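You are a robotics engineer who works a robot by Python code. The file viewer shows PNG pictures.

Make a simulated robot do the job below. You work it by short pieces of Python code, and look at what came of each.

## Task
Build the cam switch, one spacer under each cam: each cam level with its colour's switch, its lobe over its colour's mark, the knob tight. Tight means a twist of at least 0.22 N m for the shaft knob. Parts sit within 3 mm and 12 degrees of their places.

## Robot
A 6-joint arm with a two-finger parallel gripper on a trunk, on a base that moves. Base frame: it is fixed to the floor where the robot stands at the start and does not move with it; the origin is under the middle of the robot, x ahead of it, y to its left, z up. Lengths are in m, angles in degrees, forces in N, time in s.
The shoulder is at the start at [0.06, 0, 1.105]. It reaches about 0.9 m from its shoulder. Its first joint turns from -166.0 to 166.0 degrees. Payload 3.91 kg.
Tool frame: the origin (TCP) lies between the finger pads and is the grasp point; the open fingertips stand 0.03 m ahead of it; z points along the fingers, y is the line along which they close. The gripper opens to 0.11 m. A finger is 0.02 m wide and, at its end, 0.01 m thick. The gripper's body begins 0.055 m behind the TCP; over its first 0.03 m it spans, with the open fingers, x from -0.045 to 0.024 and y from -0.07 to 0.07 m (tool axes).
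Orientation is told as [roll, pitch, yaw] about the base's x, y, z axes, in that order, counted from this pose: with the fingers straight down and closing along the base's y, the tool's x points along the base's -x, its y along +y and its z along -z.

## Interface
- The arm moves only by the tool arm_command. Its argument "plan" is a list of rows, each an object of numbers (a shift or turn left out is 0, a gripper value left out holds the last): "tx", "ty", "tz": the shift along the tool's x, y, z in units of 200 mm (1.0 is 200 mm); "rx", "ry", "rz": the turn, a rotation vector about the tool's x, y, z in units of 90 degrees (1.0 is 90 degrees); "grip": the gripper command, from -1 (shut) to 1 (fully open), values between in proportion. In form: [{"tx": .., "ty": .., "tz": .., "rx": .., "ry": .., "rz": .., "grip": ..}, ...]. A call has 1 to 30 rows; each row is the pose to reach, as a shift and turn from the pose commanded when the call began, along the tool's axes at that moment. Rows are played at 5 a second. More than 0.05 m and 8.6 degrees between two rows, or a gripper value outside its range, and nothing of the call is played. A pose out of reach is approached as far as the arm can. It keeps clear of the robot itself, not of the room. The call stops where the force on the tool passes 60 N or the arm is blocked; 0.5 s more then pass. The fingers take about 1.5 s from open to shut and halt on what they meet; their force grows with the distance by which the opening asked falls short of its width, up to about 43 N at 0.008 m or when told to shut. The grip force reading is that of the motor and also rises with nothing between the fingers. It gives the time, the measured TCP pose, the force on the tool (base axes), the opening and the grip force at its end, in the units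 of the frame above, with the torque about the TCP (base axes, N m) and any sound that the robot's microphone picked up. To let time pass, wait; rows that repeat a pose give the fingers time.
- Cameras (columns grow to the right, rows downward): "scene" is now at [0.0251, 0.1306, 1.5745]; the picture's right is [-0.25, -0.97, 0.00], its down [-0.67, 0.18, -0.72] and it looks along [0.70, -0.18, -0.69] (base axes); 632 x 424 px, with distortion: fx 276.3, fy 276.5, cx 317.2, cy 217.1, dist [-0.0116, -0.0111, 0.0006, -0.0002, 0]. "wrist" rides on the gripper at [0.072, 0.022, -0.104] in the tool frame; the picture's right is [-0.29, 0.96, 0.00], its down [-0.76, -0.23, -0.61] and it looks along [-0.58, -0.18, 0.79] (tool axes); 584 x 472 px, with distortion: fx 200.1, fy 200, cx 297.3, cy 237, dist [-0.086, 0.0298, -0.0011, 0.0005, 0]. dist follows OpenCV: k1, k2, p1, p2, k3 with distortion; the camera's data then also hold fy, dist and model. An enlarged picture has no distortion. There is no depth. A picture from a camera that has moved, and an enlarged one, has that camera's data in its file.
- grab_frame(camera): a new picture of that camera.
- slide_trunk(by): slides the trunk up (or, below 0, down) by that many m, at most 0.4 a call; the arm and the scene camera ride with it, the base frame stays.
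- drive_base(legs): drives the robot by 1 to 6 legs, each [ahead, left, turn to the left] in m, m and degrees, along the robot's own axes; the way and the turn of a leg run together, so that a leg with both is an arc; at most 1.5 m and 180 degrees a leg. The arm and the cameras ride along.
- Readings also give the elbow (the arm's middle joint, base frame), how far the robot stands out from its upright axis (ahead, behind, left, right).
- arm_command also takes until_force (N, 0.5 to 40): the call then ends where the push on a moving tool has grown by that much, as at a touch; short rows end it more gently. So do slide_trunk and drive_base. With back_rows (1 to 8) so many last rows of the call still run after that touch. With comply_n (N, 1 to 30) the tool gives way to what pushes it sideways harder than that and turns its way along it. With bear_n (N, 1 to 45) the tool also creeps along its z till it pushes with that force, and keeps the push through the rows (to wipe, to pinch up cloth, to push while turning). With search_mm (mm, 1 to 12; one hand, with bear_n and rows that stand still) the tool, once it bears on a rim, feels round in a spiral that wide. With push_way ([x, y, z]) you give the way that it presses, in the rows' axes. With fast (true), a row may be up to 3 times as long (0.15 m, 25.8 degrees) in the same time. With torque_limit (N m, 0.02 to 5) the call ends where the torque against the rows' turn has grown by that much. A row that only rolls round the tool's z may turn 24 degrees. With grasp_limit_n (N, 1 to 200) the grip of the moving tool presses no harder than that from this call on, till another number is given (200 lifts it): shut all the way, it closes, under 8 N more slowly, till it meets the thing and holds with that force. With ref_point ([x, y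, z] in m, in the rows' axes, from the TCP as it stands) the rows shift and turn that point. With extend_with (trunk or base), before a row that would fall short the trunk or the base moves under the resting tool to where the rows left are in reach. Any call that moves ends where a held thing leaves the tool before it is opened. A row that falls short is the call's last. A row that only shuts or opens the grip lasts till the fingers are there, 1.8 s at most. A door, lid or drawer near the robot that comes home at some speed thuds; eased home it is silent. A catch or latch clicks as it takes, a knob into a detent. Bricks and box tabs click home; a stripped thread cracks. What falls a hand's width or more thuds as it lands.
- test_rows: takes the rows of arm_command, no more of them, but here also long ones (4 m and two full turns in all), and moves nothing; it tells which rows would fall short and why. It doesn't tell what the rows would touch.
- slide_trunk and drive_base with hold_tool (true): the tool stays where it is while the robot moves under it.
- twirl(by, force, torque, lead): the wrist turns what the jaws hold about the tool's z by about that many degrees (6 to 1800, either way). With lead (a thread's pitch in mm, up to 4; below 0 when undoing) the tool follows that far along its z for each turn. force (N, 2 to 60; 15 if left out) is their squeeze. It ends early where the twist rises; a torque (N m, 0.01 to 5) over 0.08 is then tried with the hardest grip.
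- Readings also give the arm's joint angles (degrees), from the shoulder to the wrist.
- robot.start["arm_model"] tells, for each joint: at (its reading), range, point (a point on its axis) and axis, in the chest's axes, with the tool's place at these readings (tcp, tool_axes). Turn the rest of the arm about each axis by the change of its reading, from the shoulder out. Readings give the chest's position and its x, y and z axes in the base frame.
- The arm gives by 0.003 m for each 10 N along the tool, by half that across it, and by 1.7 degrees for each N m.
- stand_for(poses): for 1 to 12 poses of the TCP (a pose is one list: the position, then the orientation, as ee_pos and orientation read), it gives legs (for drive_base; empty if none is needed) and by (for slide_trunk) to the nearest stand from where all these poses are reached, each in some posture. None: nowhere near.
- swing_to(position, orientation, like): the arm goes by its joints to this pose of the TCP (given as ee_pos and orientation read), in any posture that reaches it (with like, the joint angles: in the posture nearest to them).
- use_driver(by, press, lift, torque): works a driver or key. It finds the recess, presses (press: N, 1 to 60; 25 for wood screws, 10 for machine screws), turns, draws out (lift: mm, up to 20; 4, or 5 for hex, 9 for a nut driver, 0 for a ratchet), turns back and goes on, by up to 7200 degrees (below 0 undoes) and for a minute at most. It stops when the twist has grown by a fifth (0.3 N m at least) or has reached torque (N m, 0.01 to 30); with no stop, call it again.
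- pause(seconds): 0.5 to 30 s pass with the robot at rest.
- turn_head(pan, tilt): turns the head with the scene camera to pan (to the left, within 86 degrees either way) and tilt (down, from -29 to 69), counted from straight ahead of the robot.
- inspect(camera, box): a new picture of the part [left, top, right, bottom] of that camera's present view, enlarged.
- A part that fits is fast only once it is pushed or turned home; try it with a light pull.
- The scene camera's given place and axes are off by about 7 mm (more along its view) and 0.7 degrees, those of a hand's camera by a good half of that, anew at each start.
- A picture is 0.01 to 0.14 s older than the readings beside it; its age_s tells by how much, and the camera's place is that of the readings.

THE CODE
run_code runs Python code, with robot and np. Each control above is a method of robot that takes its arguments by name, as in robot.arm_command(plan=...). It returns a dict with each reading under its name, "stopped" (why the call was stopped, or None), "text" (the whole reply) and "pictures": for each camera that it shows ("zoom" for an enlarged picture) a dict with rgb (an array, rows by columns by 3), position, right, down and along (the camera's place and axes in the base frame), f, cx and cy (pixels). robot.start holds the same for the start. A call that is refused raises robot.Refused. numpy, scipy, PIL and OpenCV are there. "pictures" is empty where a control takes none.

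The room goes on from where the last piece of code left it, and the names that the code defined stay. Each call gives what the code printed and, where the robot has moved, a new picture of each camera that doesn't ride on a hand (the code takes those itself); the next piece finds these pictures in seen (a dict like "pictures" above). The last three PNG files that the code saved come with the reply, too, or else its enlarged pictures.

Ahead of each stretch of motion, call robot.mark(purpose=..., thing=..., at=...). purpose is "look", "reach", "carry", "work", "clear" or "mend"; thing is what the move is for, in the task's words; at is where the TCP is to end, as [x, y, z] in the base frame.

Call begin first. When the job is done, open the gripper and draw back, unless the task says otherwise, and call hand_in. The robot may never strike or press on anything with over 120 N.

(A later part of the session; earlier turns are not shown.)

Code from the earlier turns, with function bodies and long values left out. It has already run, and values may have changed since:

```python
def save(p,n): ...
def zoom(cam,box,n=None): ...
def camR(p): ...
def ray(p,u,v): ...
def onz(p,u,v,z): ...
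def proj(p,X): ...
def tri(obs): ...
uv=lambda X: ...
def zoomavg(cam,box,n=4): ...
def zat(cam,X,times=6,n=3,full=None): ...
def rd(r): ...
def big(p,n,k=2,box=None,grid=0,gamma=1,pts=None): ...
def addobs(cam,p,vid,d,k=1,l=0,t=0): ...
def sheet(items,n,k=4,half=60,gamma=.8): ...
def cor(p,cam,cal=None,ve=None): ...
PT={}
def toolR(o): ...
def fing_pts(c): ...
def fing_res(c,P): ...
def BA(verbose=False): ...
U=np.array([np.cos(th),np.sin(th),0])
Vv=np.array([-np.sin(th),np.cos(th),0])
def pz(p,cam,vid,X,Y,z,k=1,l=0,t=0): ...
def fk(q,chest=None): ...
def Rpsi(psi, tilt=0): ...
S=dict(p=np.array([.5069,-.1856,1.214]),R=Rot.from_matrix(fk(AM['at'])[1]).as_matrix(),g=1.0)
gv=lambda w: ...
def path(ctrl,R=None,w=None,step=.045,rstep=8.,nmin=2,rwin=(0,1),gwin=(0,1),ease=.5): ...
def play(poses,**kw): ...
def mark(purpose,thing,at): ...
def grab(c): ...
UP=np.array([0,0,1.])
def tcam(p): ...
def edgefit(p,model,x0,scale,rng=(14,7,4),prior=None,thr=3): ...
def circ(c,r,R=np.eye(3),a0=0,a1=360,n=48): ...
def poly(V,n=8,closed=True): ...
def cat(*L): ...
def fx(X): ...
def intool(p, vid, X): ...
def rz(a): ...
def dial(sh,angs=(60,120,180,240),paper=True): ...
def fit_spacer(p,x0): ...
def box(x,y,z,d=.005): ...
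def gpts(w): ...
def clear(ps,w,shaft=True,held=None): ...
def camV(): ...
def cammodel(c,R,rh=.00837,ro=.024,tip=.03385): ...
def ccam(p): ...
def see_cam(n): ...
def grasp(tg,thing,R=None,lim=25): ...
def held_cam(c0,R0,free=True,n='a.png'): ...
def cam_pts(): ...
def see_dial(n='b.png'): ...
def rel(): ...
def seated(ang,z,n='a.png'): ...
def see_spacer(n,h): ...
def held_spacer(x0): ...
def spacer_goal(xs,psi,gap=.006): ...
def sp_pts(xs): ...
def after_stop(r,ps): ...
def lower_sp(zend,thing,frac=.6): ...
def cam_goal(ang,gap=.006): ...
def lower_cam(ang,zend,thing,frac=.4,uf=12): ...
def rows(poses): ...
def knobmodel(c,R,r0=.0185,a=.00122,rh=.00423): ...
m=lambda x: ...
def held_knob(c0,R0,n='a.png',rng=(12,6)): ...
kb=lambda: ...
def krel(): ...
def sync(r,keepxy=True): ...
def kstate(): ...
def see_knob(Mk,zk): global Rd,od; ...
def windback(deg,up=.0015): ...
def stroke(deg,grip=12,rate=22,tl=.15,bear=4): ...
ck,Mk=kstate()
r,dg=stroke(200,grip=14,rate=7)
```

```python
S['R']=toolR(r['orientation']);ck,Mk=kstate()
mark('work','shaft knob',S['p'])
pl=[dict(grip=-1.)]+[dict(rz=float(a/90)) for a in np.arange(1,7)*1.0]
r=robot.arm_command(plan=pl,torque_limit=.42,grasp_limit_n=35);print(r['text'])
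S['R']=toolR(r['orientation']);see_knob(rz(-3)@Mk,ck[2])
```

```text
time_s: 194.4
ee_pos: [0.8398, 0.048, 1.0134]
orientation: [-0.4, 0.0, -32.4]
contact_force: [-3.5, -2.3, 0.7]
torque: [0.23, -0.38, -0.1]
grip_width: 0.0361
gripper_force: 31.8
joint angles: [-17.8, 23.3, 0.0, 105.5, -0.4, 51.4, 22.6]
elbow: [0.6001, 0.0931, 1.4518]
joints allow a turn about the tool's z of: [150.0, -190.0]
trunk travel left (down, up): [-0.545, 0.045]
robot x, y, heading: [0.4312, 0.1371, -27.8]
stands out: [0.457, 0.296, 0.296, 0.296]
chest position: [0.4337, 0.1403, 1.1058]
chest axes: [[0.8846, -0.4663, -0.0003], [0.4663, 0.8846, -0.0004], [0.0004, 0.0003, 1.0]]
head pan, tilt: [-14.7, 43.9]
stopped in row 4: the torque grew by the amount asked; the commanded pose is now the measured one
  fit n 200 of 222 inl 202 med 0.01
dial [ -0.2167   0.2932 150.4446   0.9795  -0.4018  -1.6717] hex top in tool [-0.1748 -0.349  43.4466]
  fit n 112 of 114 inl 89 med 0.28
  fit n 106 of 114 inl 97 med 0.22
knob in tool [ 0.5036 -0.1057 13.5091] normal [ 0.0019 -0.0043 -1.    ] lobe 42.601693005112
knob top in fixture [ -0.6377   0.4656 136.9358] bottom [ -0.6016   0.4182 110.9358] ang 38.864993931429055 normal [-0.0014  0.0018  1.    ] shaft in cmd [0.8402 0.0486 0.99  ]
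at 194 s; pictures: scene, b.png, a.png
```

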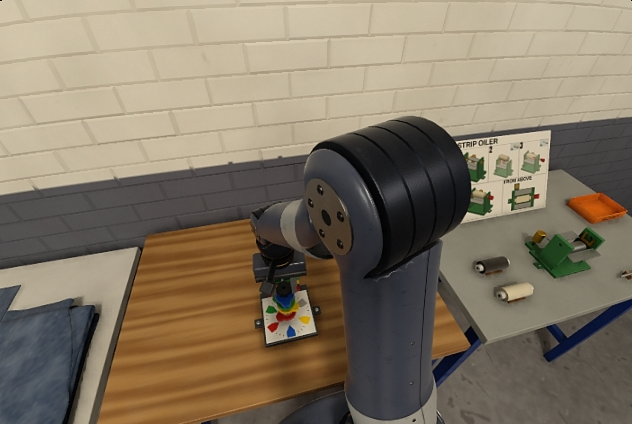

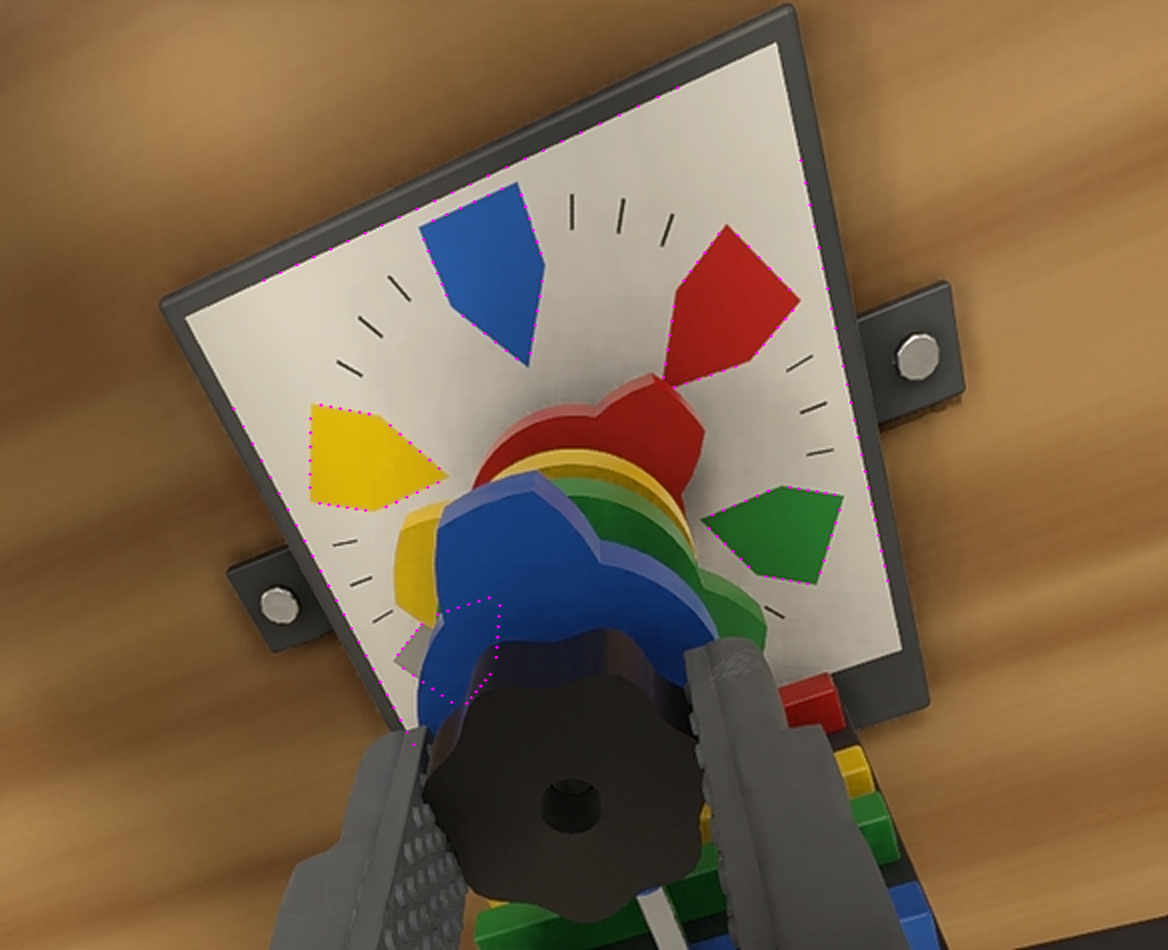

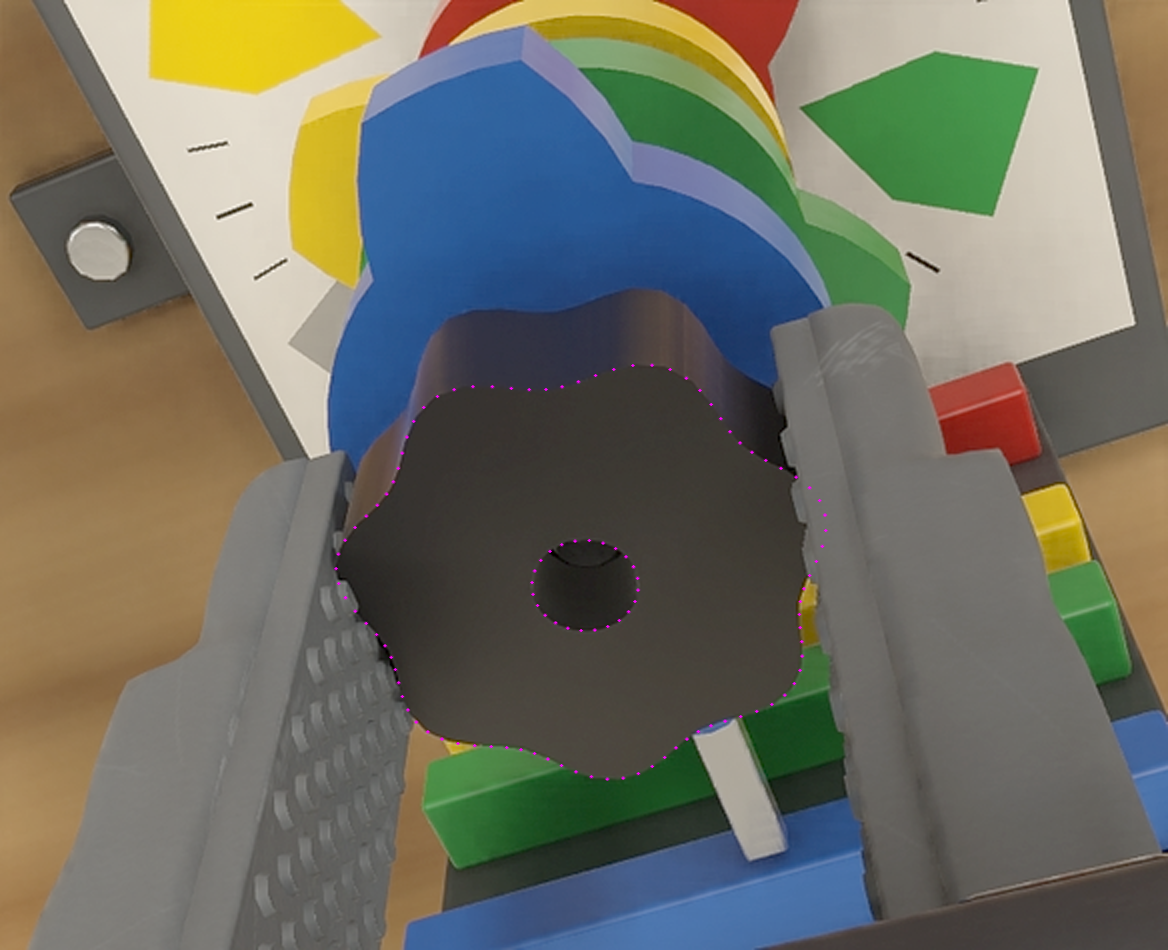

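```python
ck,Mk=kstate()
mark('work','shaft knob',S['p'])
r=robot.arm_command(plan=[dict(rz=float(a/90)) for a in(.3,.6,.9)],torque_limit=.7);print(r['text'])
S['R']=S['R']@rz(.9);see_knob(Mk,ck[2])
```

```text
time_s: 195.1
ee_pos: [0.8399, 0.048, 1.0134]
orientation: [-0.2, 0.1, -32.3]
contact_force: [-2.6, -0.9, 1.8]
torque: [-0.05, -0.1, 0.06]
grip_width: 0.0361
gripper_force: 32.8
joint angles: [-17.7, 23.3, 0.0, 105.5, -0.3, 51.4, 22.5]
elbow: [0.6001, 0.0931, 1.4518]
joints allow a turn about the tool's z of: [150.0, -190.0]
trunk travel left (down, up): [-0.545, 0.045]
robot x, y, heading: [0.4312, 0.1371, -27.8]
stands out: [0.457, 0.296, 0.296, 0.296]
chest position: [0.4339, 0.1406, 1.1058]
chest axes: [[0.8847, -0.4662, -0.0003], [0.4662, 0.8847, -0.0007], [0.0006, 0.0004, 1.0]]
head pan, tilt: [-14.7, 43.9]
  fit n 200 of 222 inl 201 med 0.01
dial [ -0.2765   0.2715 150.3839   1.2203  -0.5276  14.4401] hex top in tool [-0.222  -0.3446 43.3857]
  fit n 113 of 114 inl 89 med 0.24
  fit n 103 of 114 inl 95 med 0.2
knob in tool [ 0.5056 -0.0987 13.4803] normal [ 0.0024 -0.0031 -1.    ] lobe 42.55484680662836
knob top in fixture [ -0.6837   0.4633 136.9039] bottom [ -0.6393   0.3916 110.904 ] ang 38.841165398276374 normal [-0.0017  0.0028  1.    ] shaft in cmd [0.8402 0.0486 0.9901]
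at 195 s; pictures: scene, b.png, a.png
```

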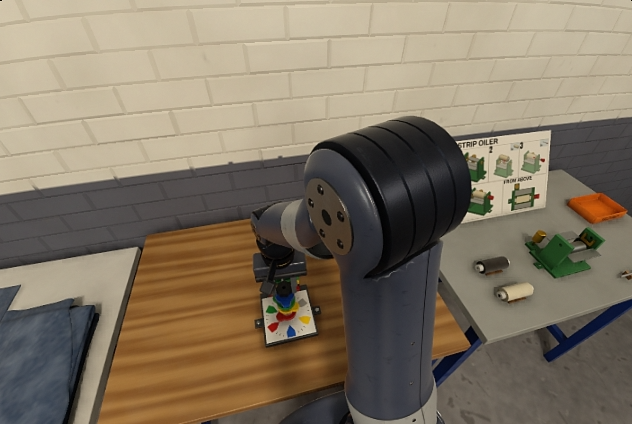

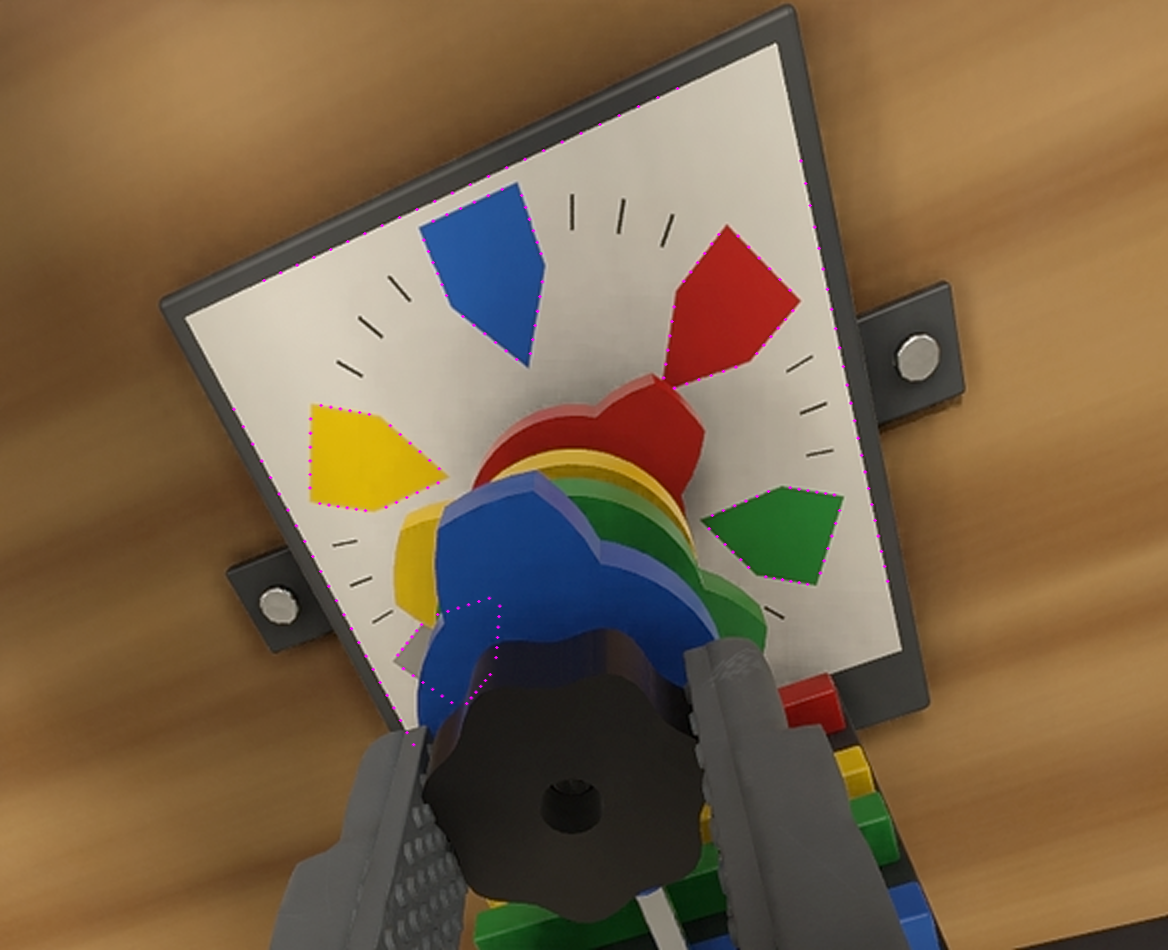

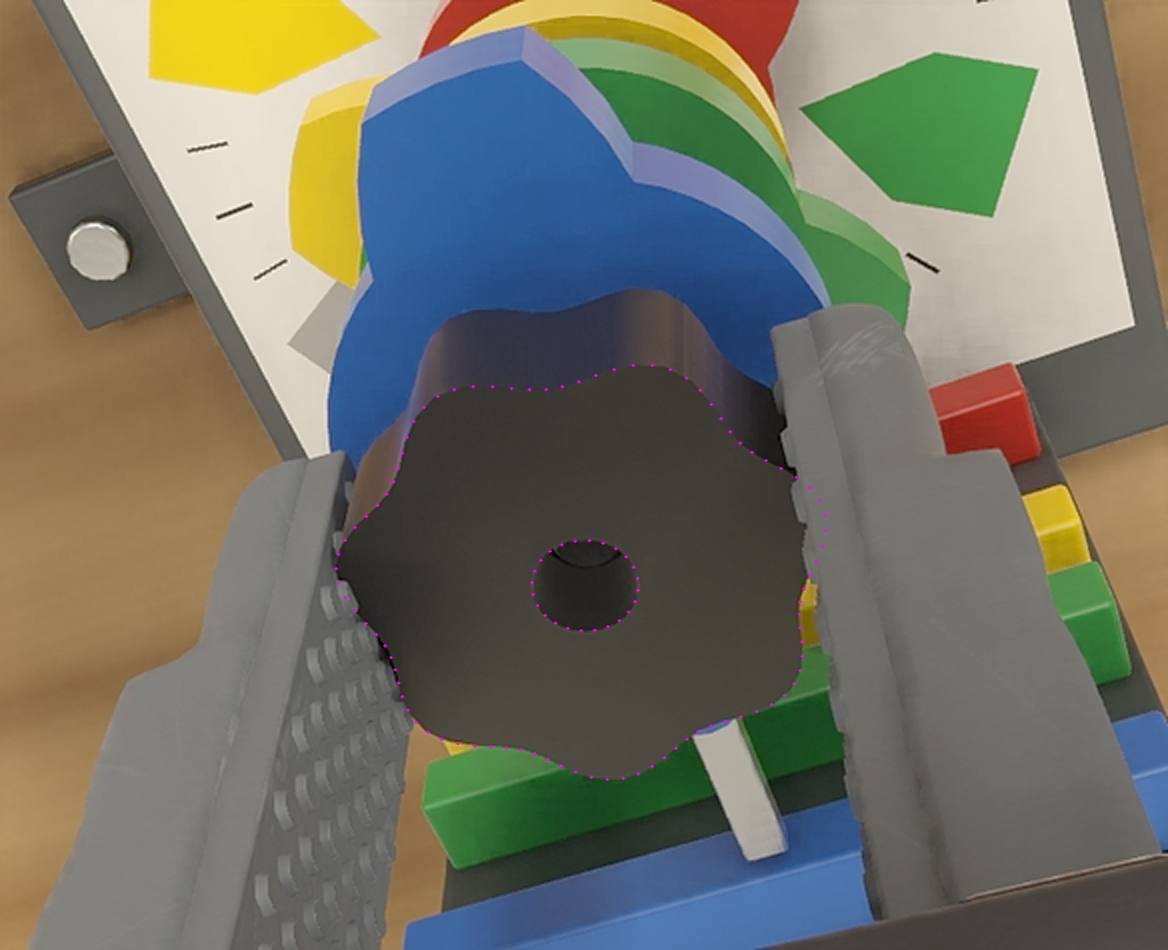

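```python
r=robot.arm_command(plan=[dict(rz=float(a/90)) for a in(.35,.7)],torque_limit=.6);print(r['text'])
S['R']=toolR(r['orientation']);see_knob(Mk,ck[2])
```

```text
time_s: 196.2
ee_pos: [0.8398, 0.0479, 1.0133]
orientation: [-0.2, 0.1, -32.5]
contact_force: [0.3, 0.8, 0.6]
torque: [0.19, -0.23, -0.06]
grip_width: 0.0365
gripper_force: 32.3
joint angles: [-17.7, 23.3, 0.0, 105.5, -0.2, 51.4, 22.5]
elbow: [0.6001, 0.0931, 1.4518]
joints allow a turn about the tool's z of: [150.0, -190.0]
trunk travel left (down, up): [-0.545, 0.045]
robot x, y, heading: [0.4312, 0.1371, -27.8]
stands out: [0.457, 0.296, 0.296, 0.296]
chest position: [0.434, 0.1406, 1.1058]
chest axes: [[0.8846, -0.4663, -0.0004], [0.4663, 0.8846, -0.0008], [0.0007, 0.0005, 1.0]]
head pan, tilt: [-14.7, 43.9]
stopped in row 2: the torque grew by the amount asked; the commanded pose is now the measured one
  fit n 198 of 222 inl 201 med 0.01
dial [ -0.3647   0.0543 150.3311   0.0787  -0.5792  -2.0836] hex top in tool [-0.1167 -0.3112 43.332 ]
  fit n 111 of 114 inl 91 med 0.26
  fit n 103 of 114 inl 97 med 0.22
knob in tool [ 0.5001 -0.0869 13.431 ] normal [ 0.0046 -0.0033 -1.    ] lobe 42.63060565772955
knob top in fixture [ -0.5243   0.3626 136.9014] bottom [ -0.4644   0.3554 110.9015] ang 38.770165861553636 normal [-0.0023  0.0003  1.    ] shaft in cmd [0.8402 0.0488 0.9902]
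at 196 s; pictures: scene, b.png, a.png
```

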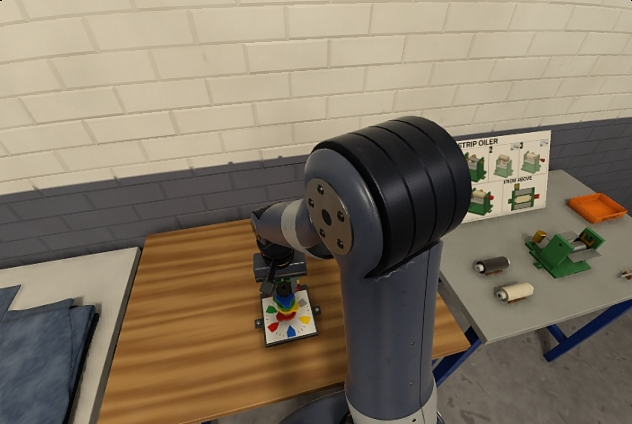

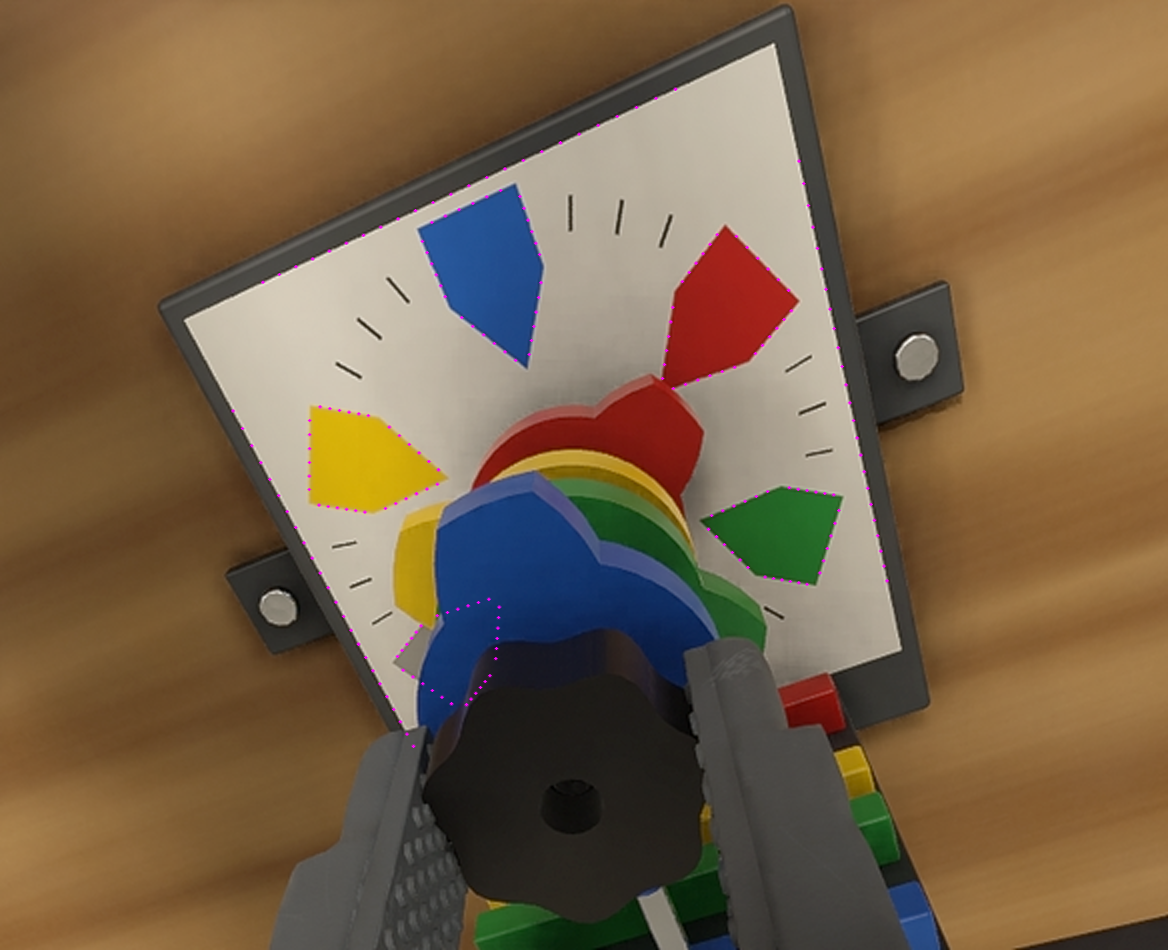

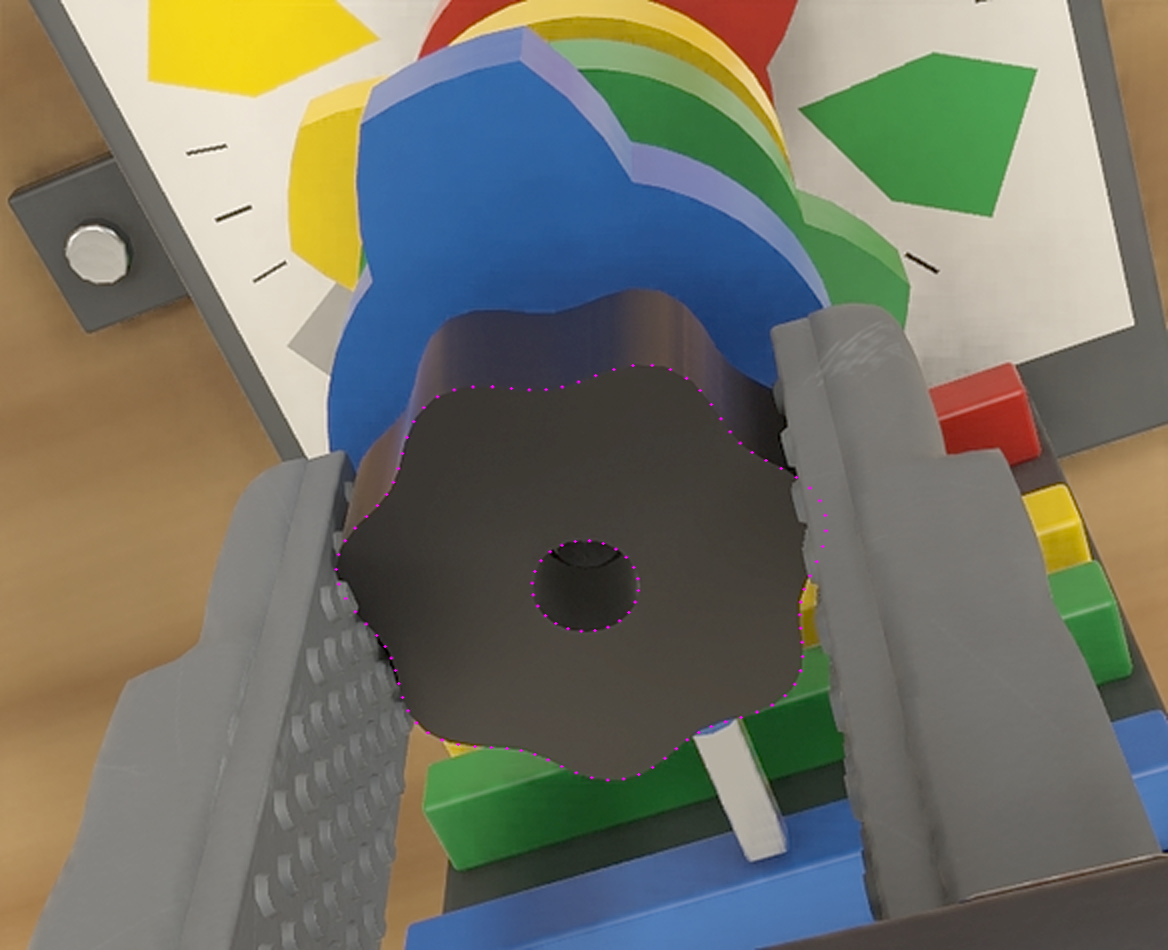

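```python
sync(r)
tg=S['p']+UP*.1-Vv*.11-U*.04
ps=[(S['p'].copy(),S['R'],gv(.07))]+path([S['p']+UP*.08,tg],step=.04,w=.11,gwin=(.3,1))
mark('clear','shaft knob',tg)
r=play(ps);print(r['text'])
od,Rd=see_dial()
Fs=cor(zat('scene',PT['top']-UP*.055),'scene');Fw=zat('wrist',PT['top']-UP*.06,times=2.8)
def lobed(c,R):
    fl=[[.0208,.012],[.0265,.0107],[.033,.0078]]
    P,T=cat(circ(np.zeros(3),.024,a0=35,a1=330,n=40),poly([[.03385,-.0065,0],[.03385,.0065,0]],5,False),poly([[a,b,0] for a,b in fl],3,False),poly([[a,-b,0] for a,b in fl],3,False));return P@R.T+c,T@R.T
ideal=np.vstack([lobed([0,0,z],rz(a))[0] for z,a in((.0245,120),(.0612,240),(.080,60),(.1108,180))])
big(Fw,'a.png',2,gamma=.8,pts=proj(tcam(Fw),ideal@Rd.T+od));big(Fw,'b.png',2,gamma=.8);big(Fs,'c.png',2,gamma=.7)
x=edgefit(tcam(Fw),lambda x:knobmodel(od+Rd@np.r_[x[:2],.1369],Rd@rz(x[2]*1e3)),[0,0,.0388],.001,rng=(5,3,2),thr=1.5);print('knob',x*1e3)
```

```text
meas-cmd mm [-0.4193 -0.768   0.    ] rot [0. 0. 0.]
{'stopped': None, 'time_s': 199.0, 'ee_pos': [0.7514, -0.0295, 1.1135], 'orientation': [-0.3, 0.2, -32.5], 'contact_force': [0.0, -0.2, 0.8], 'torque': [0.01, -0.02, -0.03], 'grip_width': 0.1099, 'gripper_force': 0.0, 'joint angles': [0.2, 4.7, 0.0, 107.2, -0.3, 68.4, 4.5]}
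  cmd [ 0.7524 -0.028   1.1131] read-cmd mm [-1.  -1.5  0.4] fk-cmd [-1.8 -1.2 -0.2] rot err [-0.03  0.14  0.  ] chest [0.4336, 0.1404, 1.1058]
   {"joints allow a turn about the tool's z of": [160.0, -170.0]}
time_s: 199.0
ee_pos: [0.7514, -0.0295, 1.1135]
orientation: [-0.3, 0.2, -32.5]
contact_force: [0.0, -0.2, 0.8]
torque: [0.01, -0.02, -0.03]
grip_width: 0.1099
gripper_force: 0.0
joint angles: [0.2, 4.7, 0.0, 107.2, -0.3, 68.4, 4.5]
elbow: [0.4832, 0.1121, 1.4708]
joints allow a turn about the tool's z of: [160.0, -170.0]
trunk travel left (down, up): [-0.545, 0.045]
robot x, y, heading: [0.4312, 0.1371, -27.8]
stands out: [0.406, 0.296, 0.296, 0.296]
chest position: [0.4336, 0.1404, 1.1058]
chest axes: [[0.8846, -0.4663, -0.0002], [0.4663, 0.8846, -0.0004], [0.0004, 0.0003, 1.0]]
head pan, tilt: [-14.7, 43.9]
  fit n 186 of 222 inl 189 med 0.01
dial [-33.7818 114.5269 249.7885  -0.4655   0.0555  -2.0385] hex top in tool [-33.6018 114.1032 142.7895]
  fit n 102 of 114 inl 98 med 0.02
knob [-0.7563 -0.5385 38.7788]
at 199 s; pictures: scene, a.png, b.png, c.png
```

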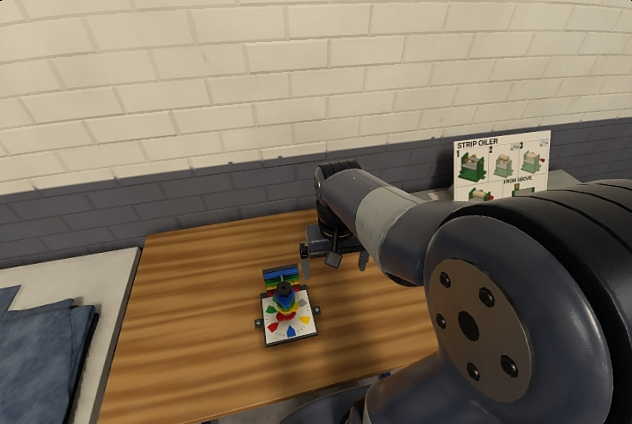

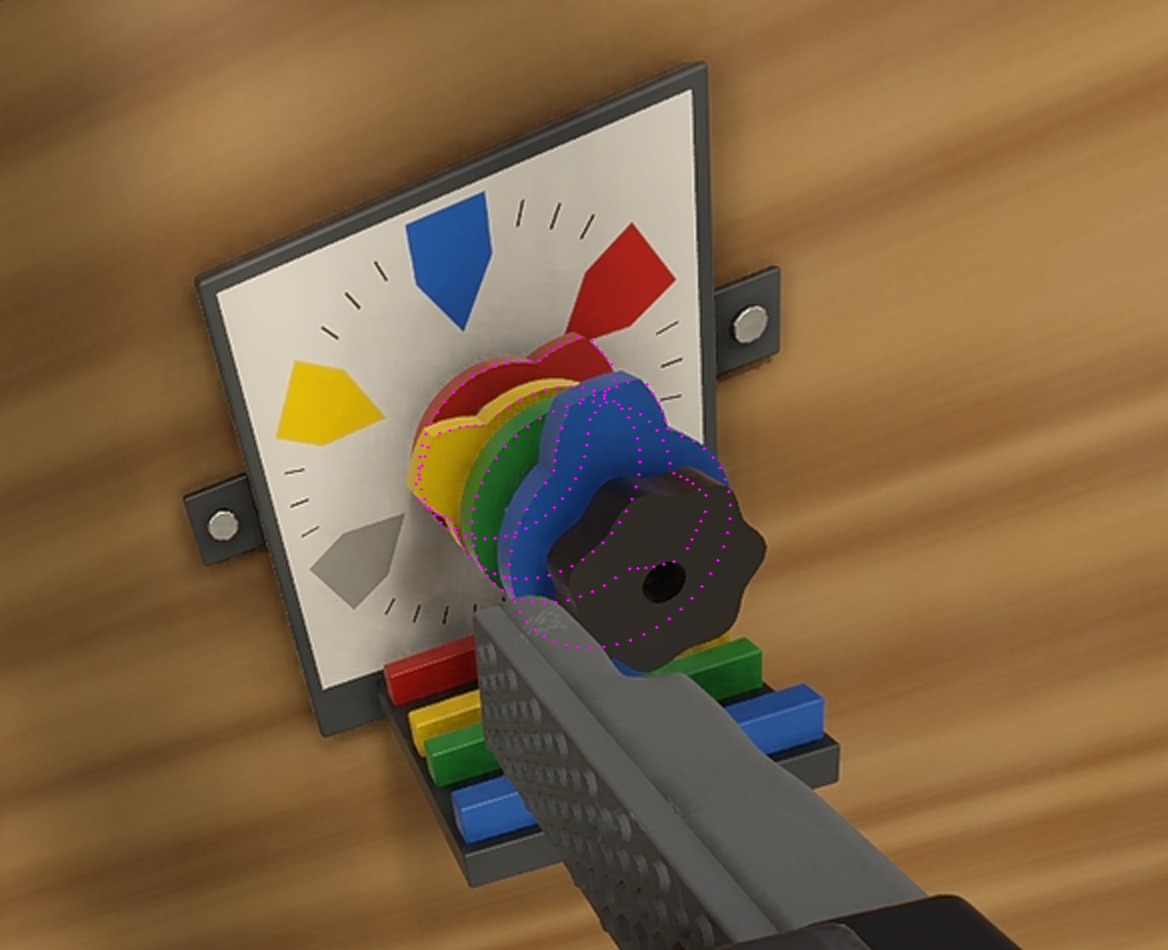

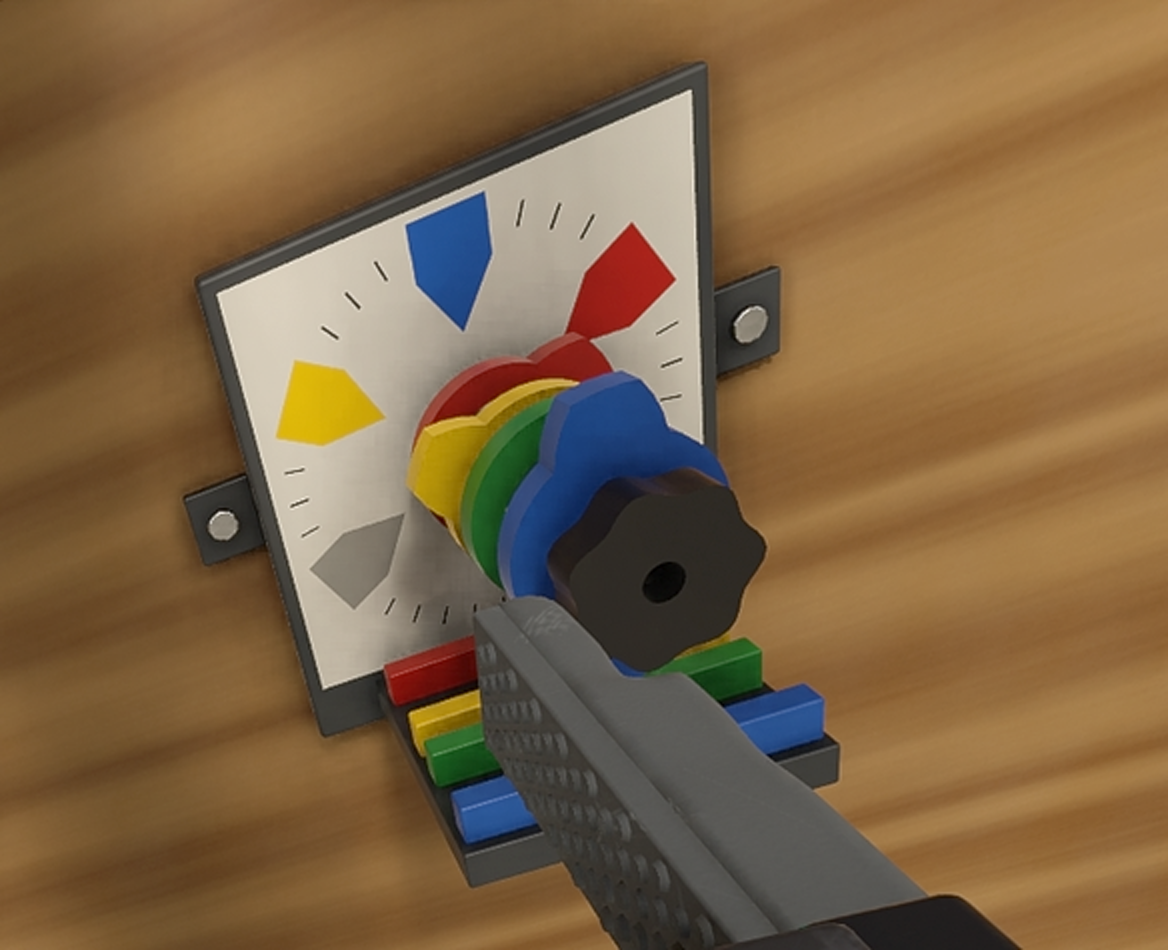

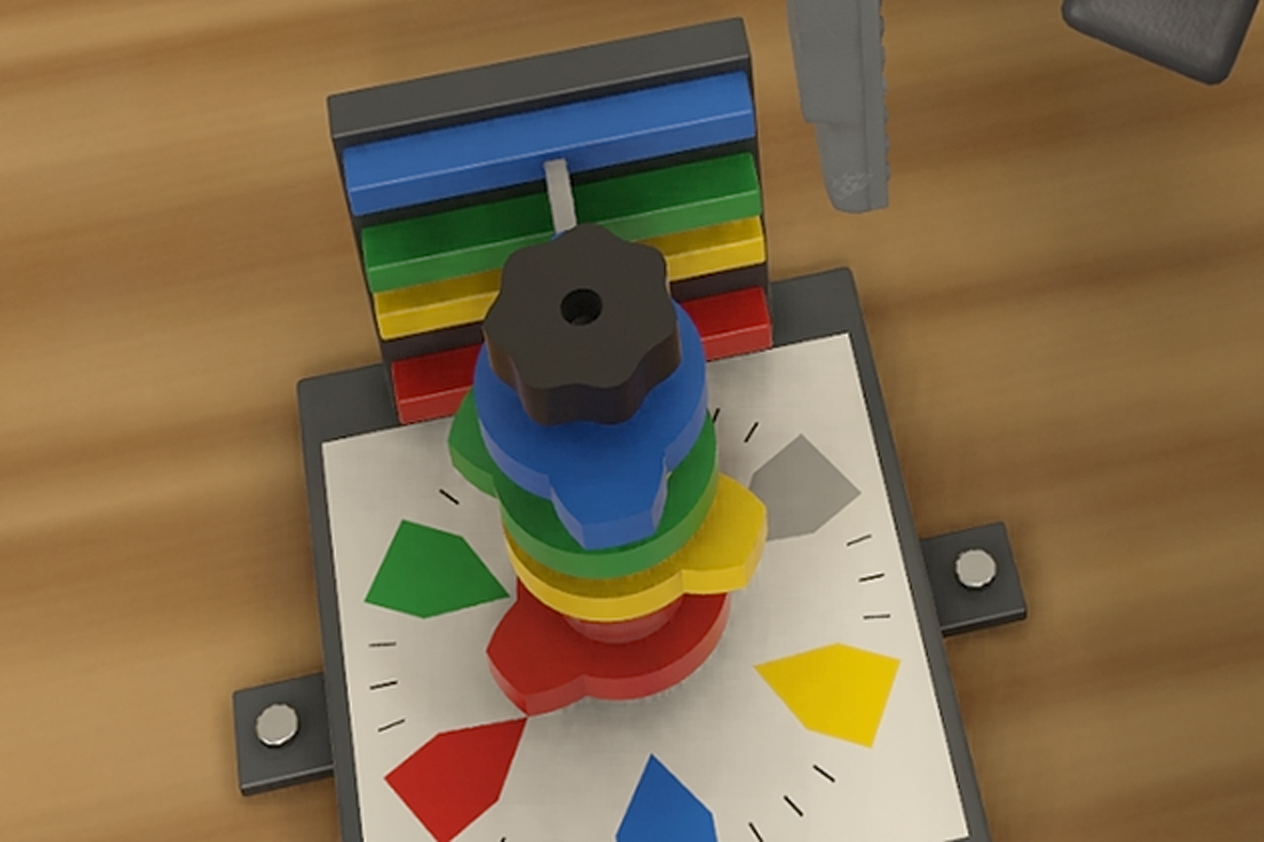

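Request:
hand_in()

```text
Handed in.
```

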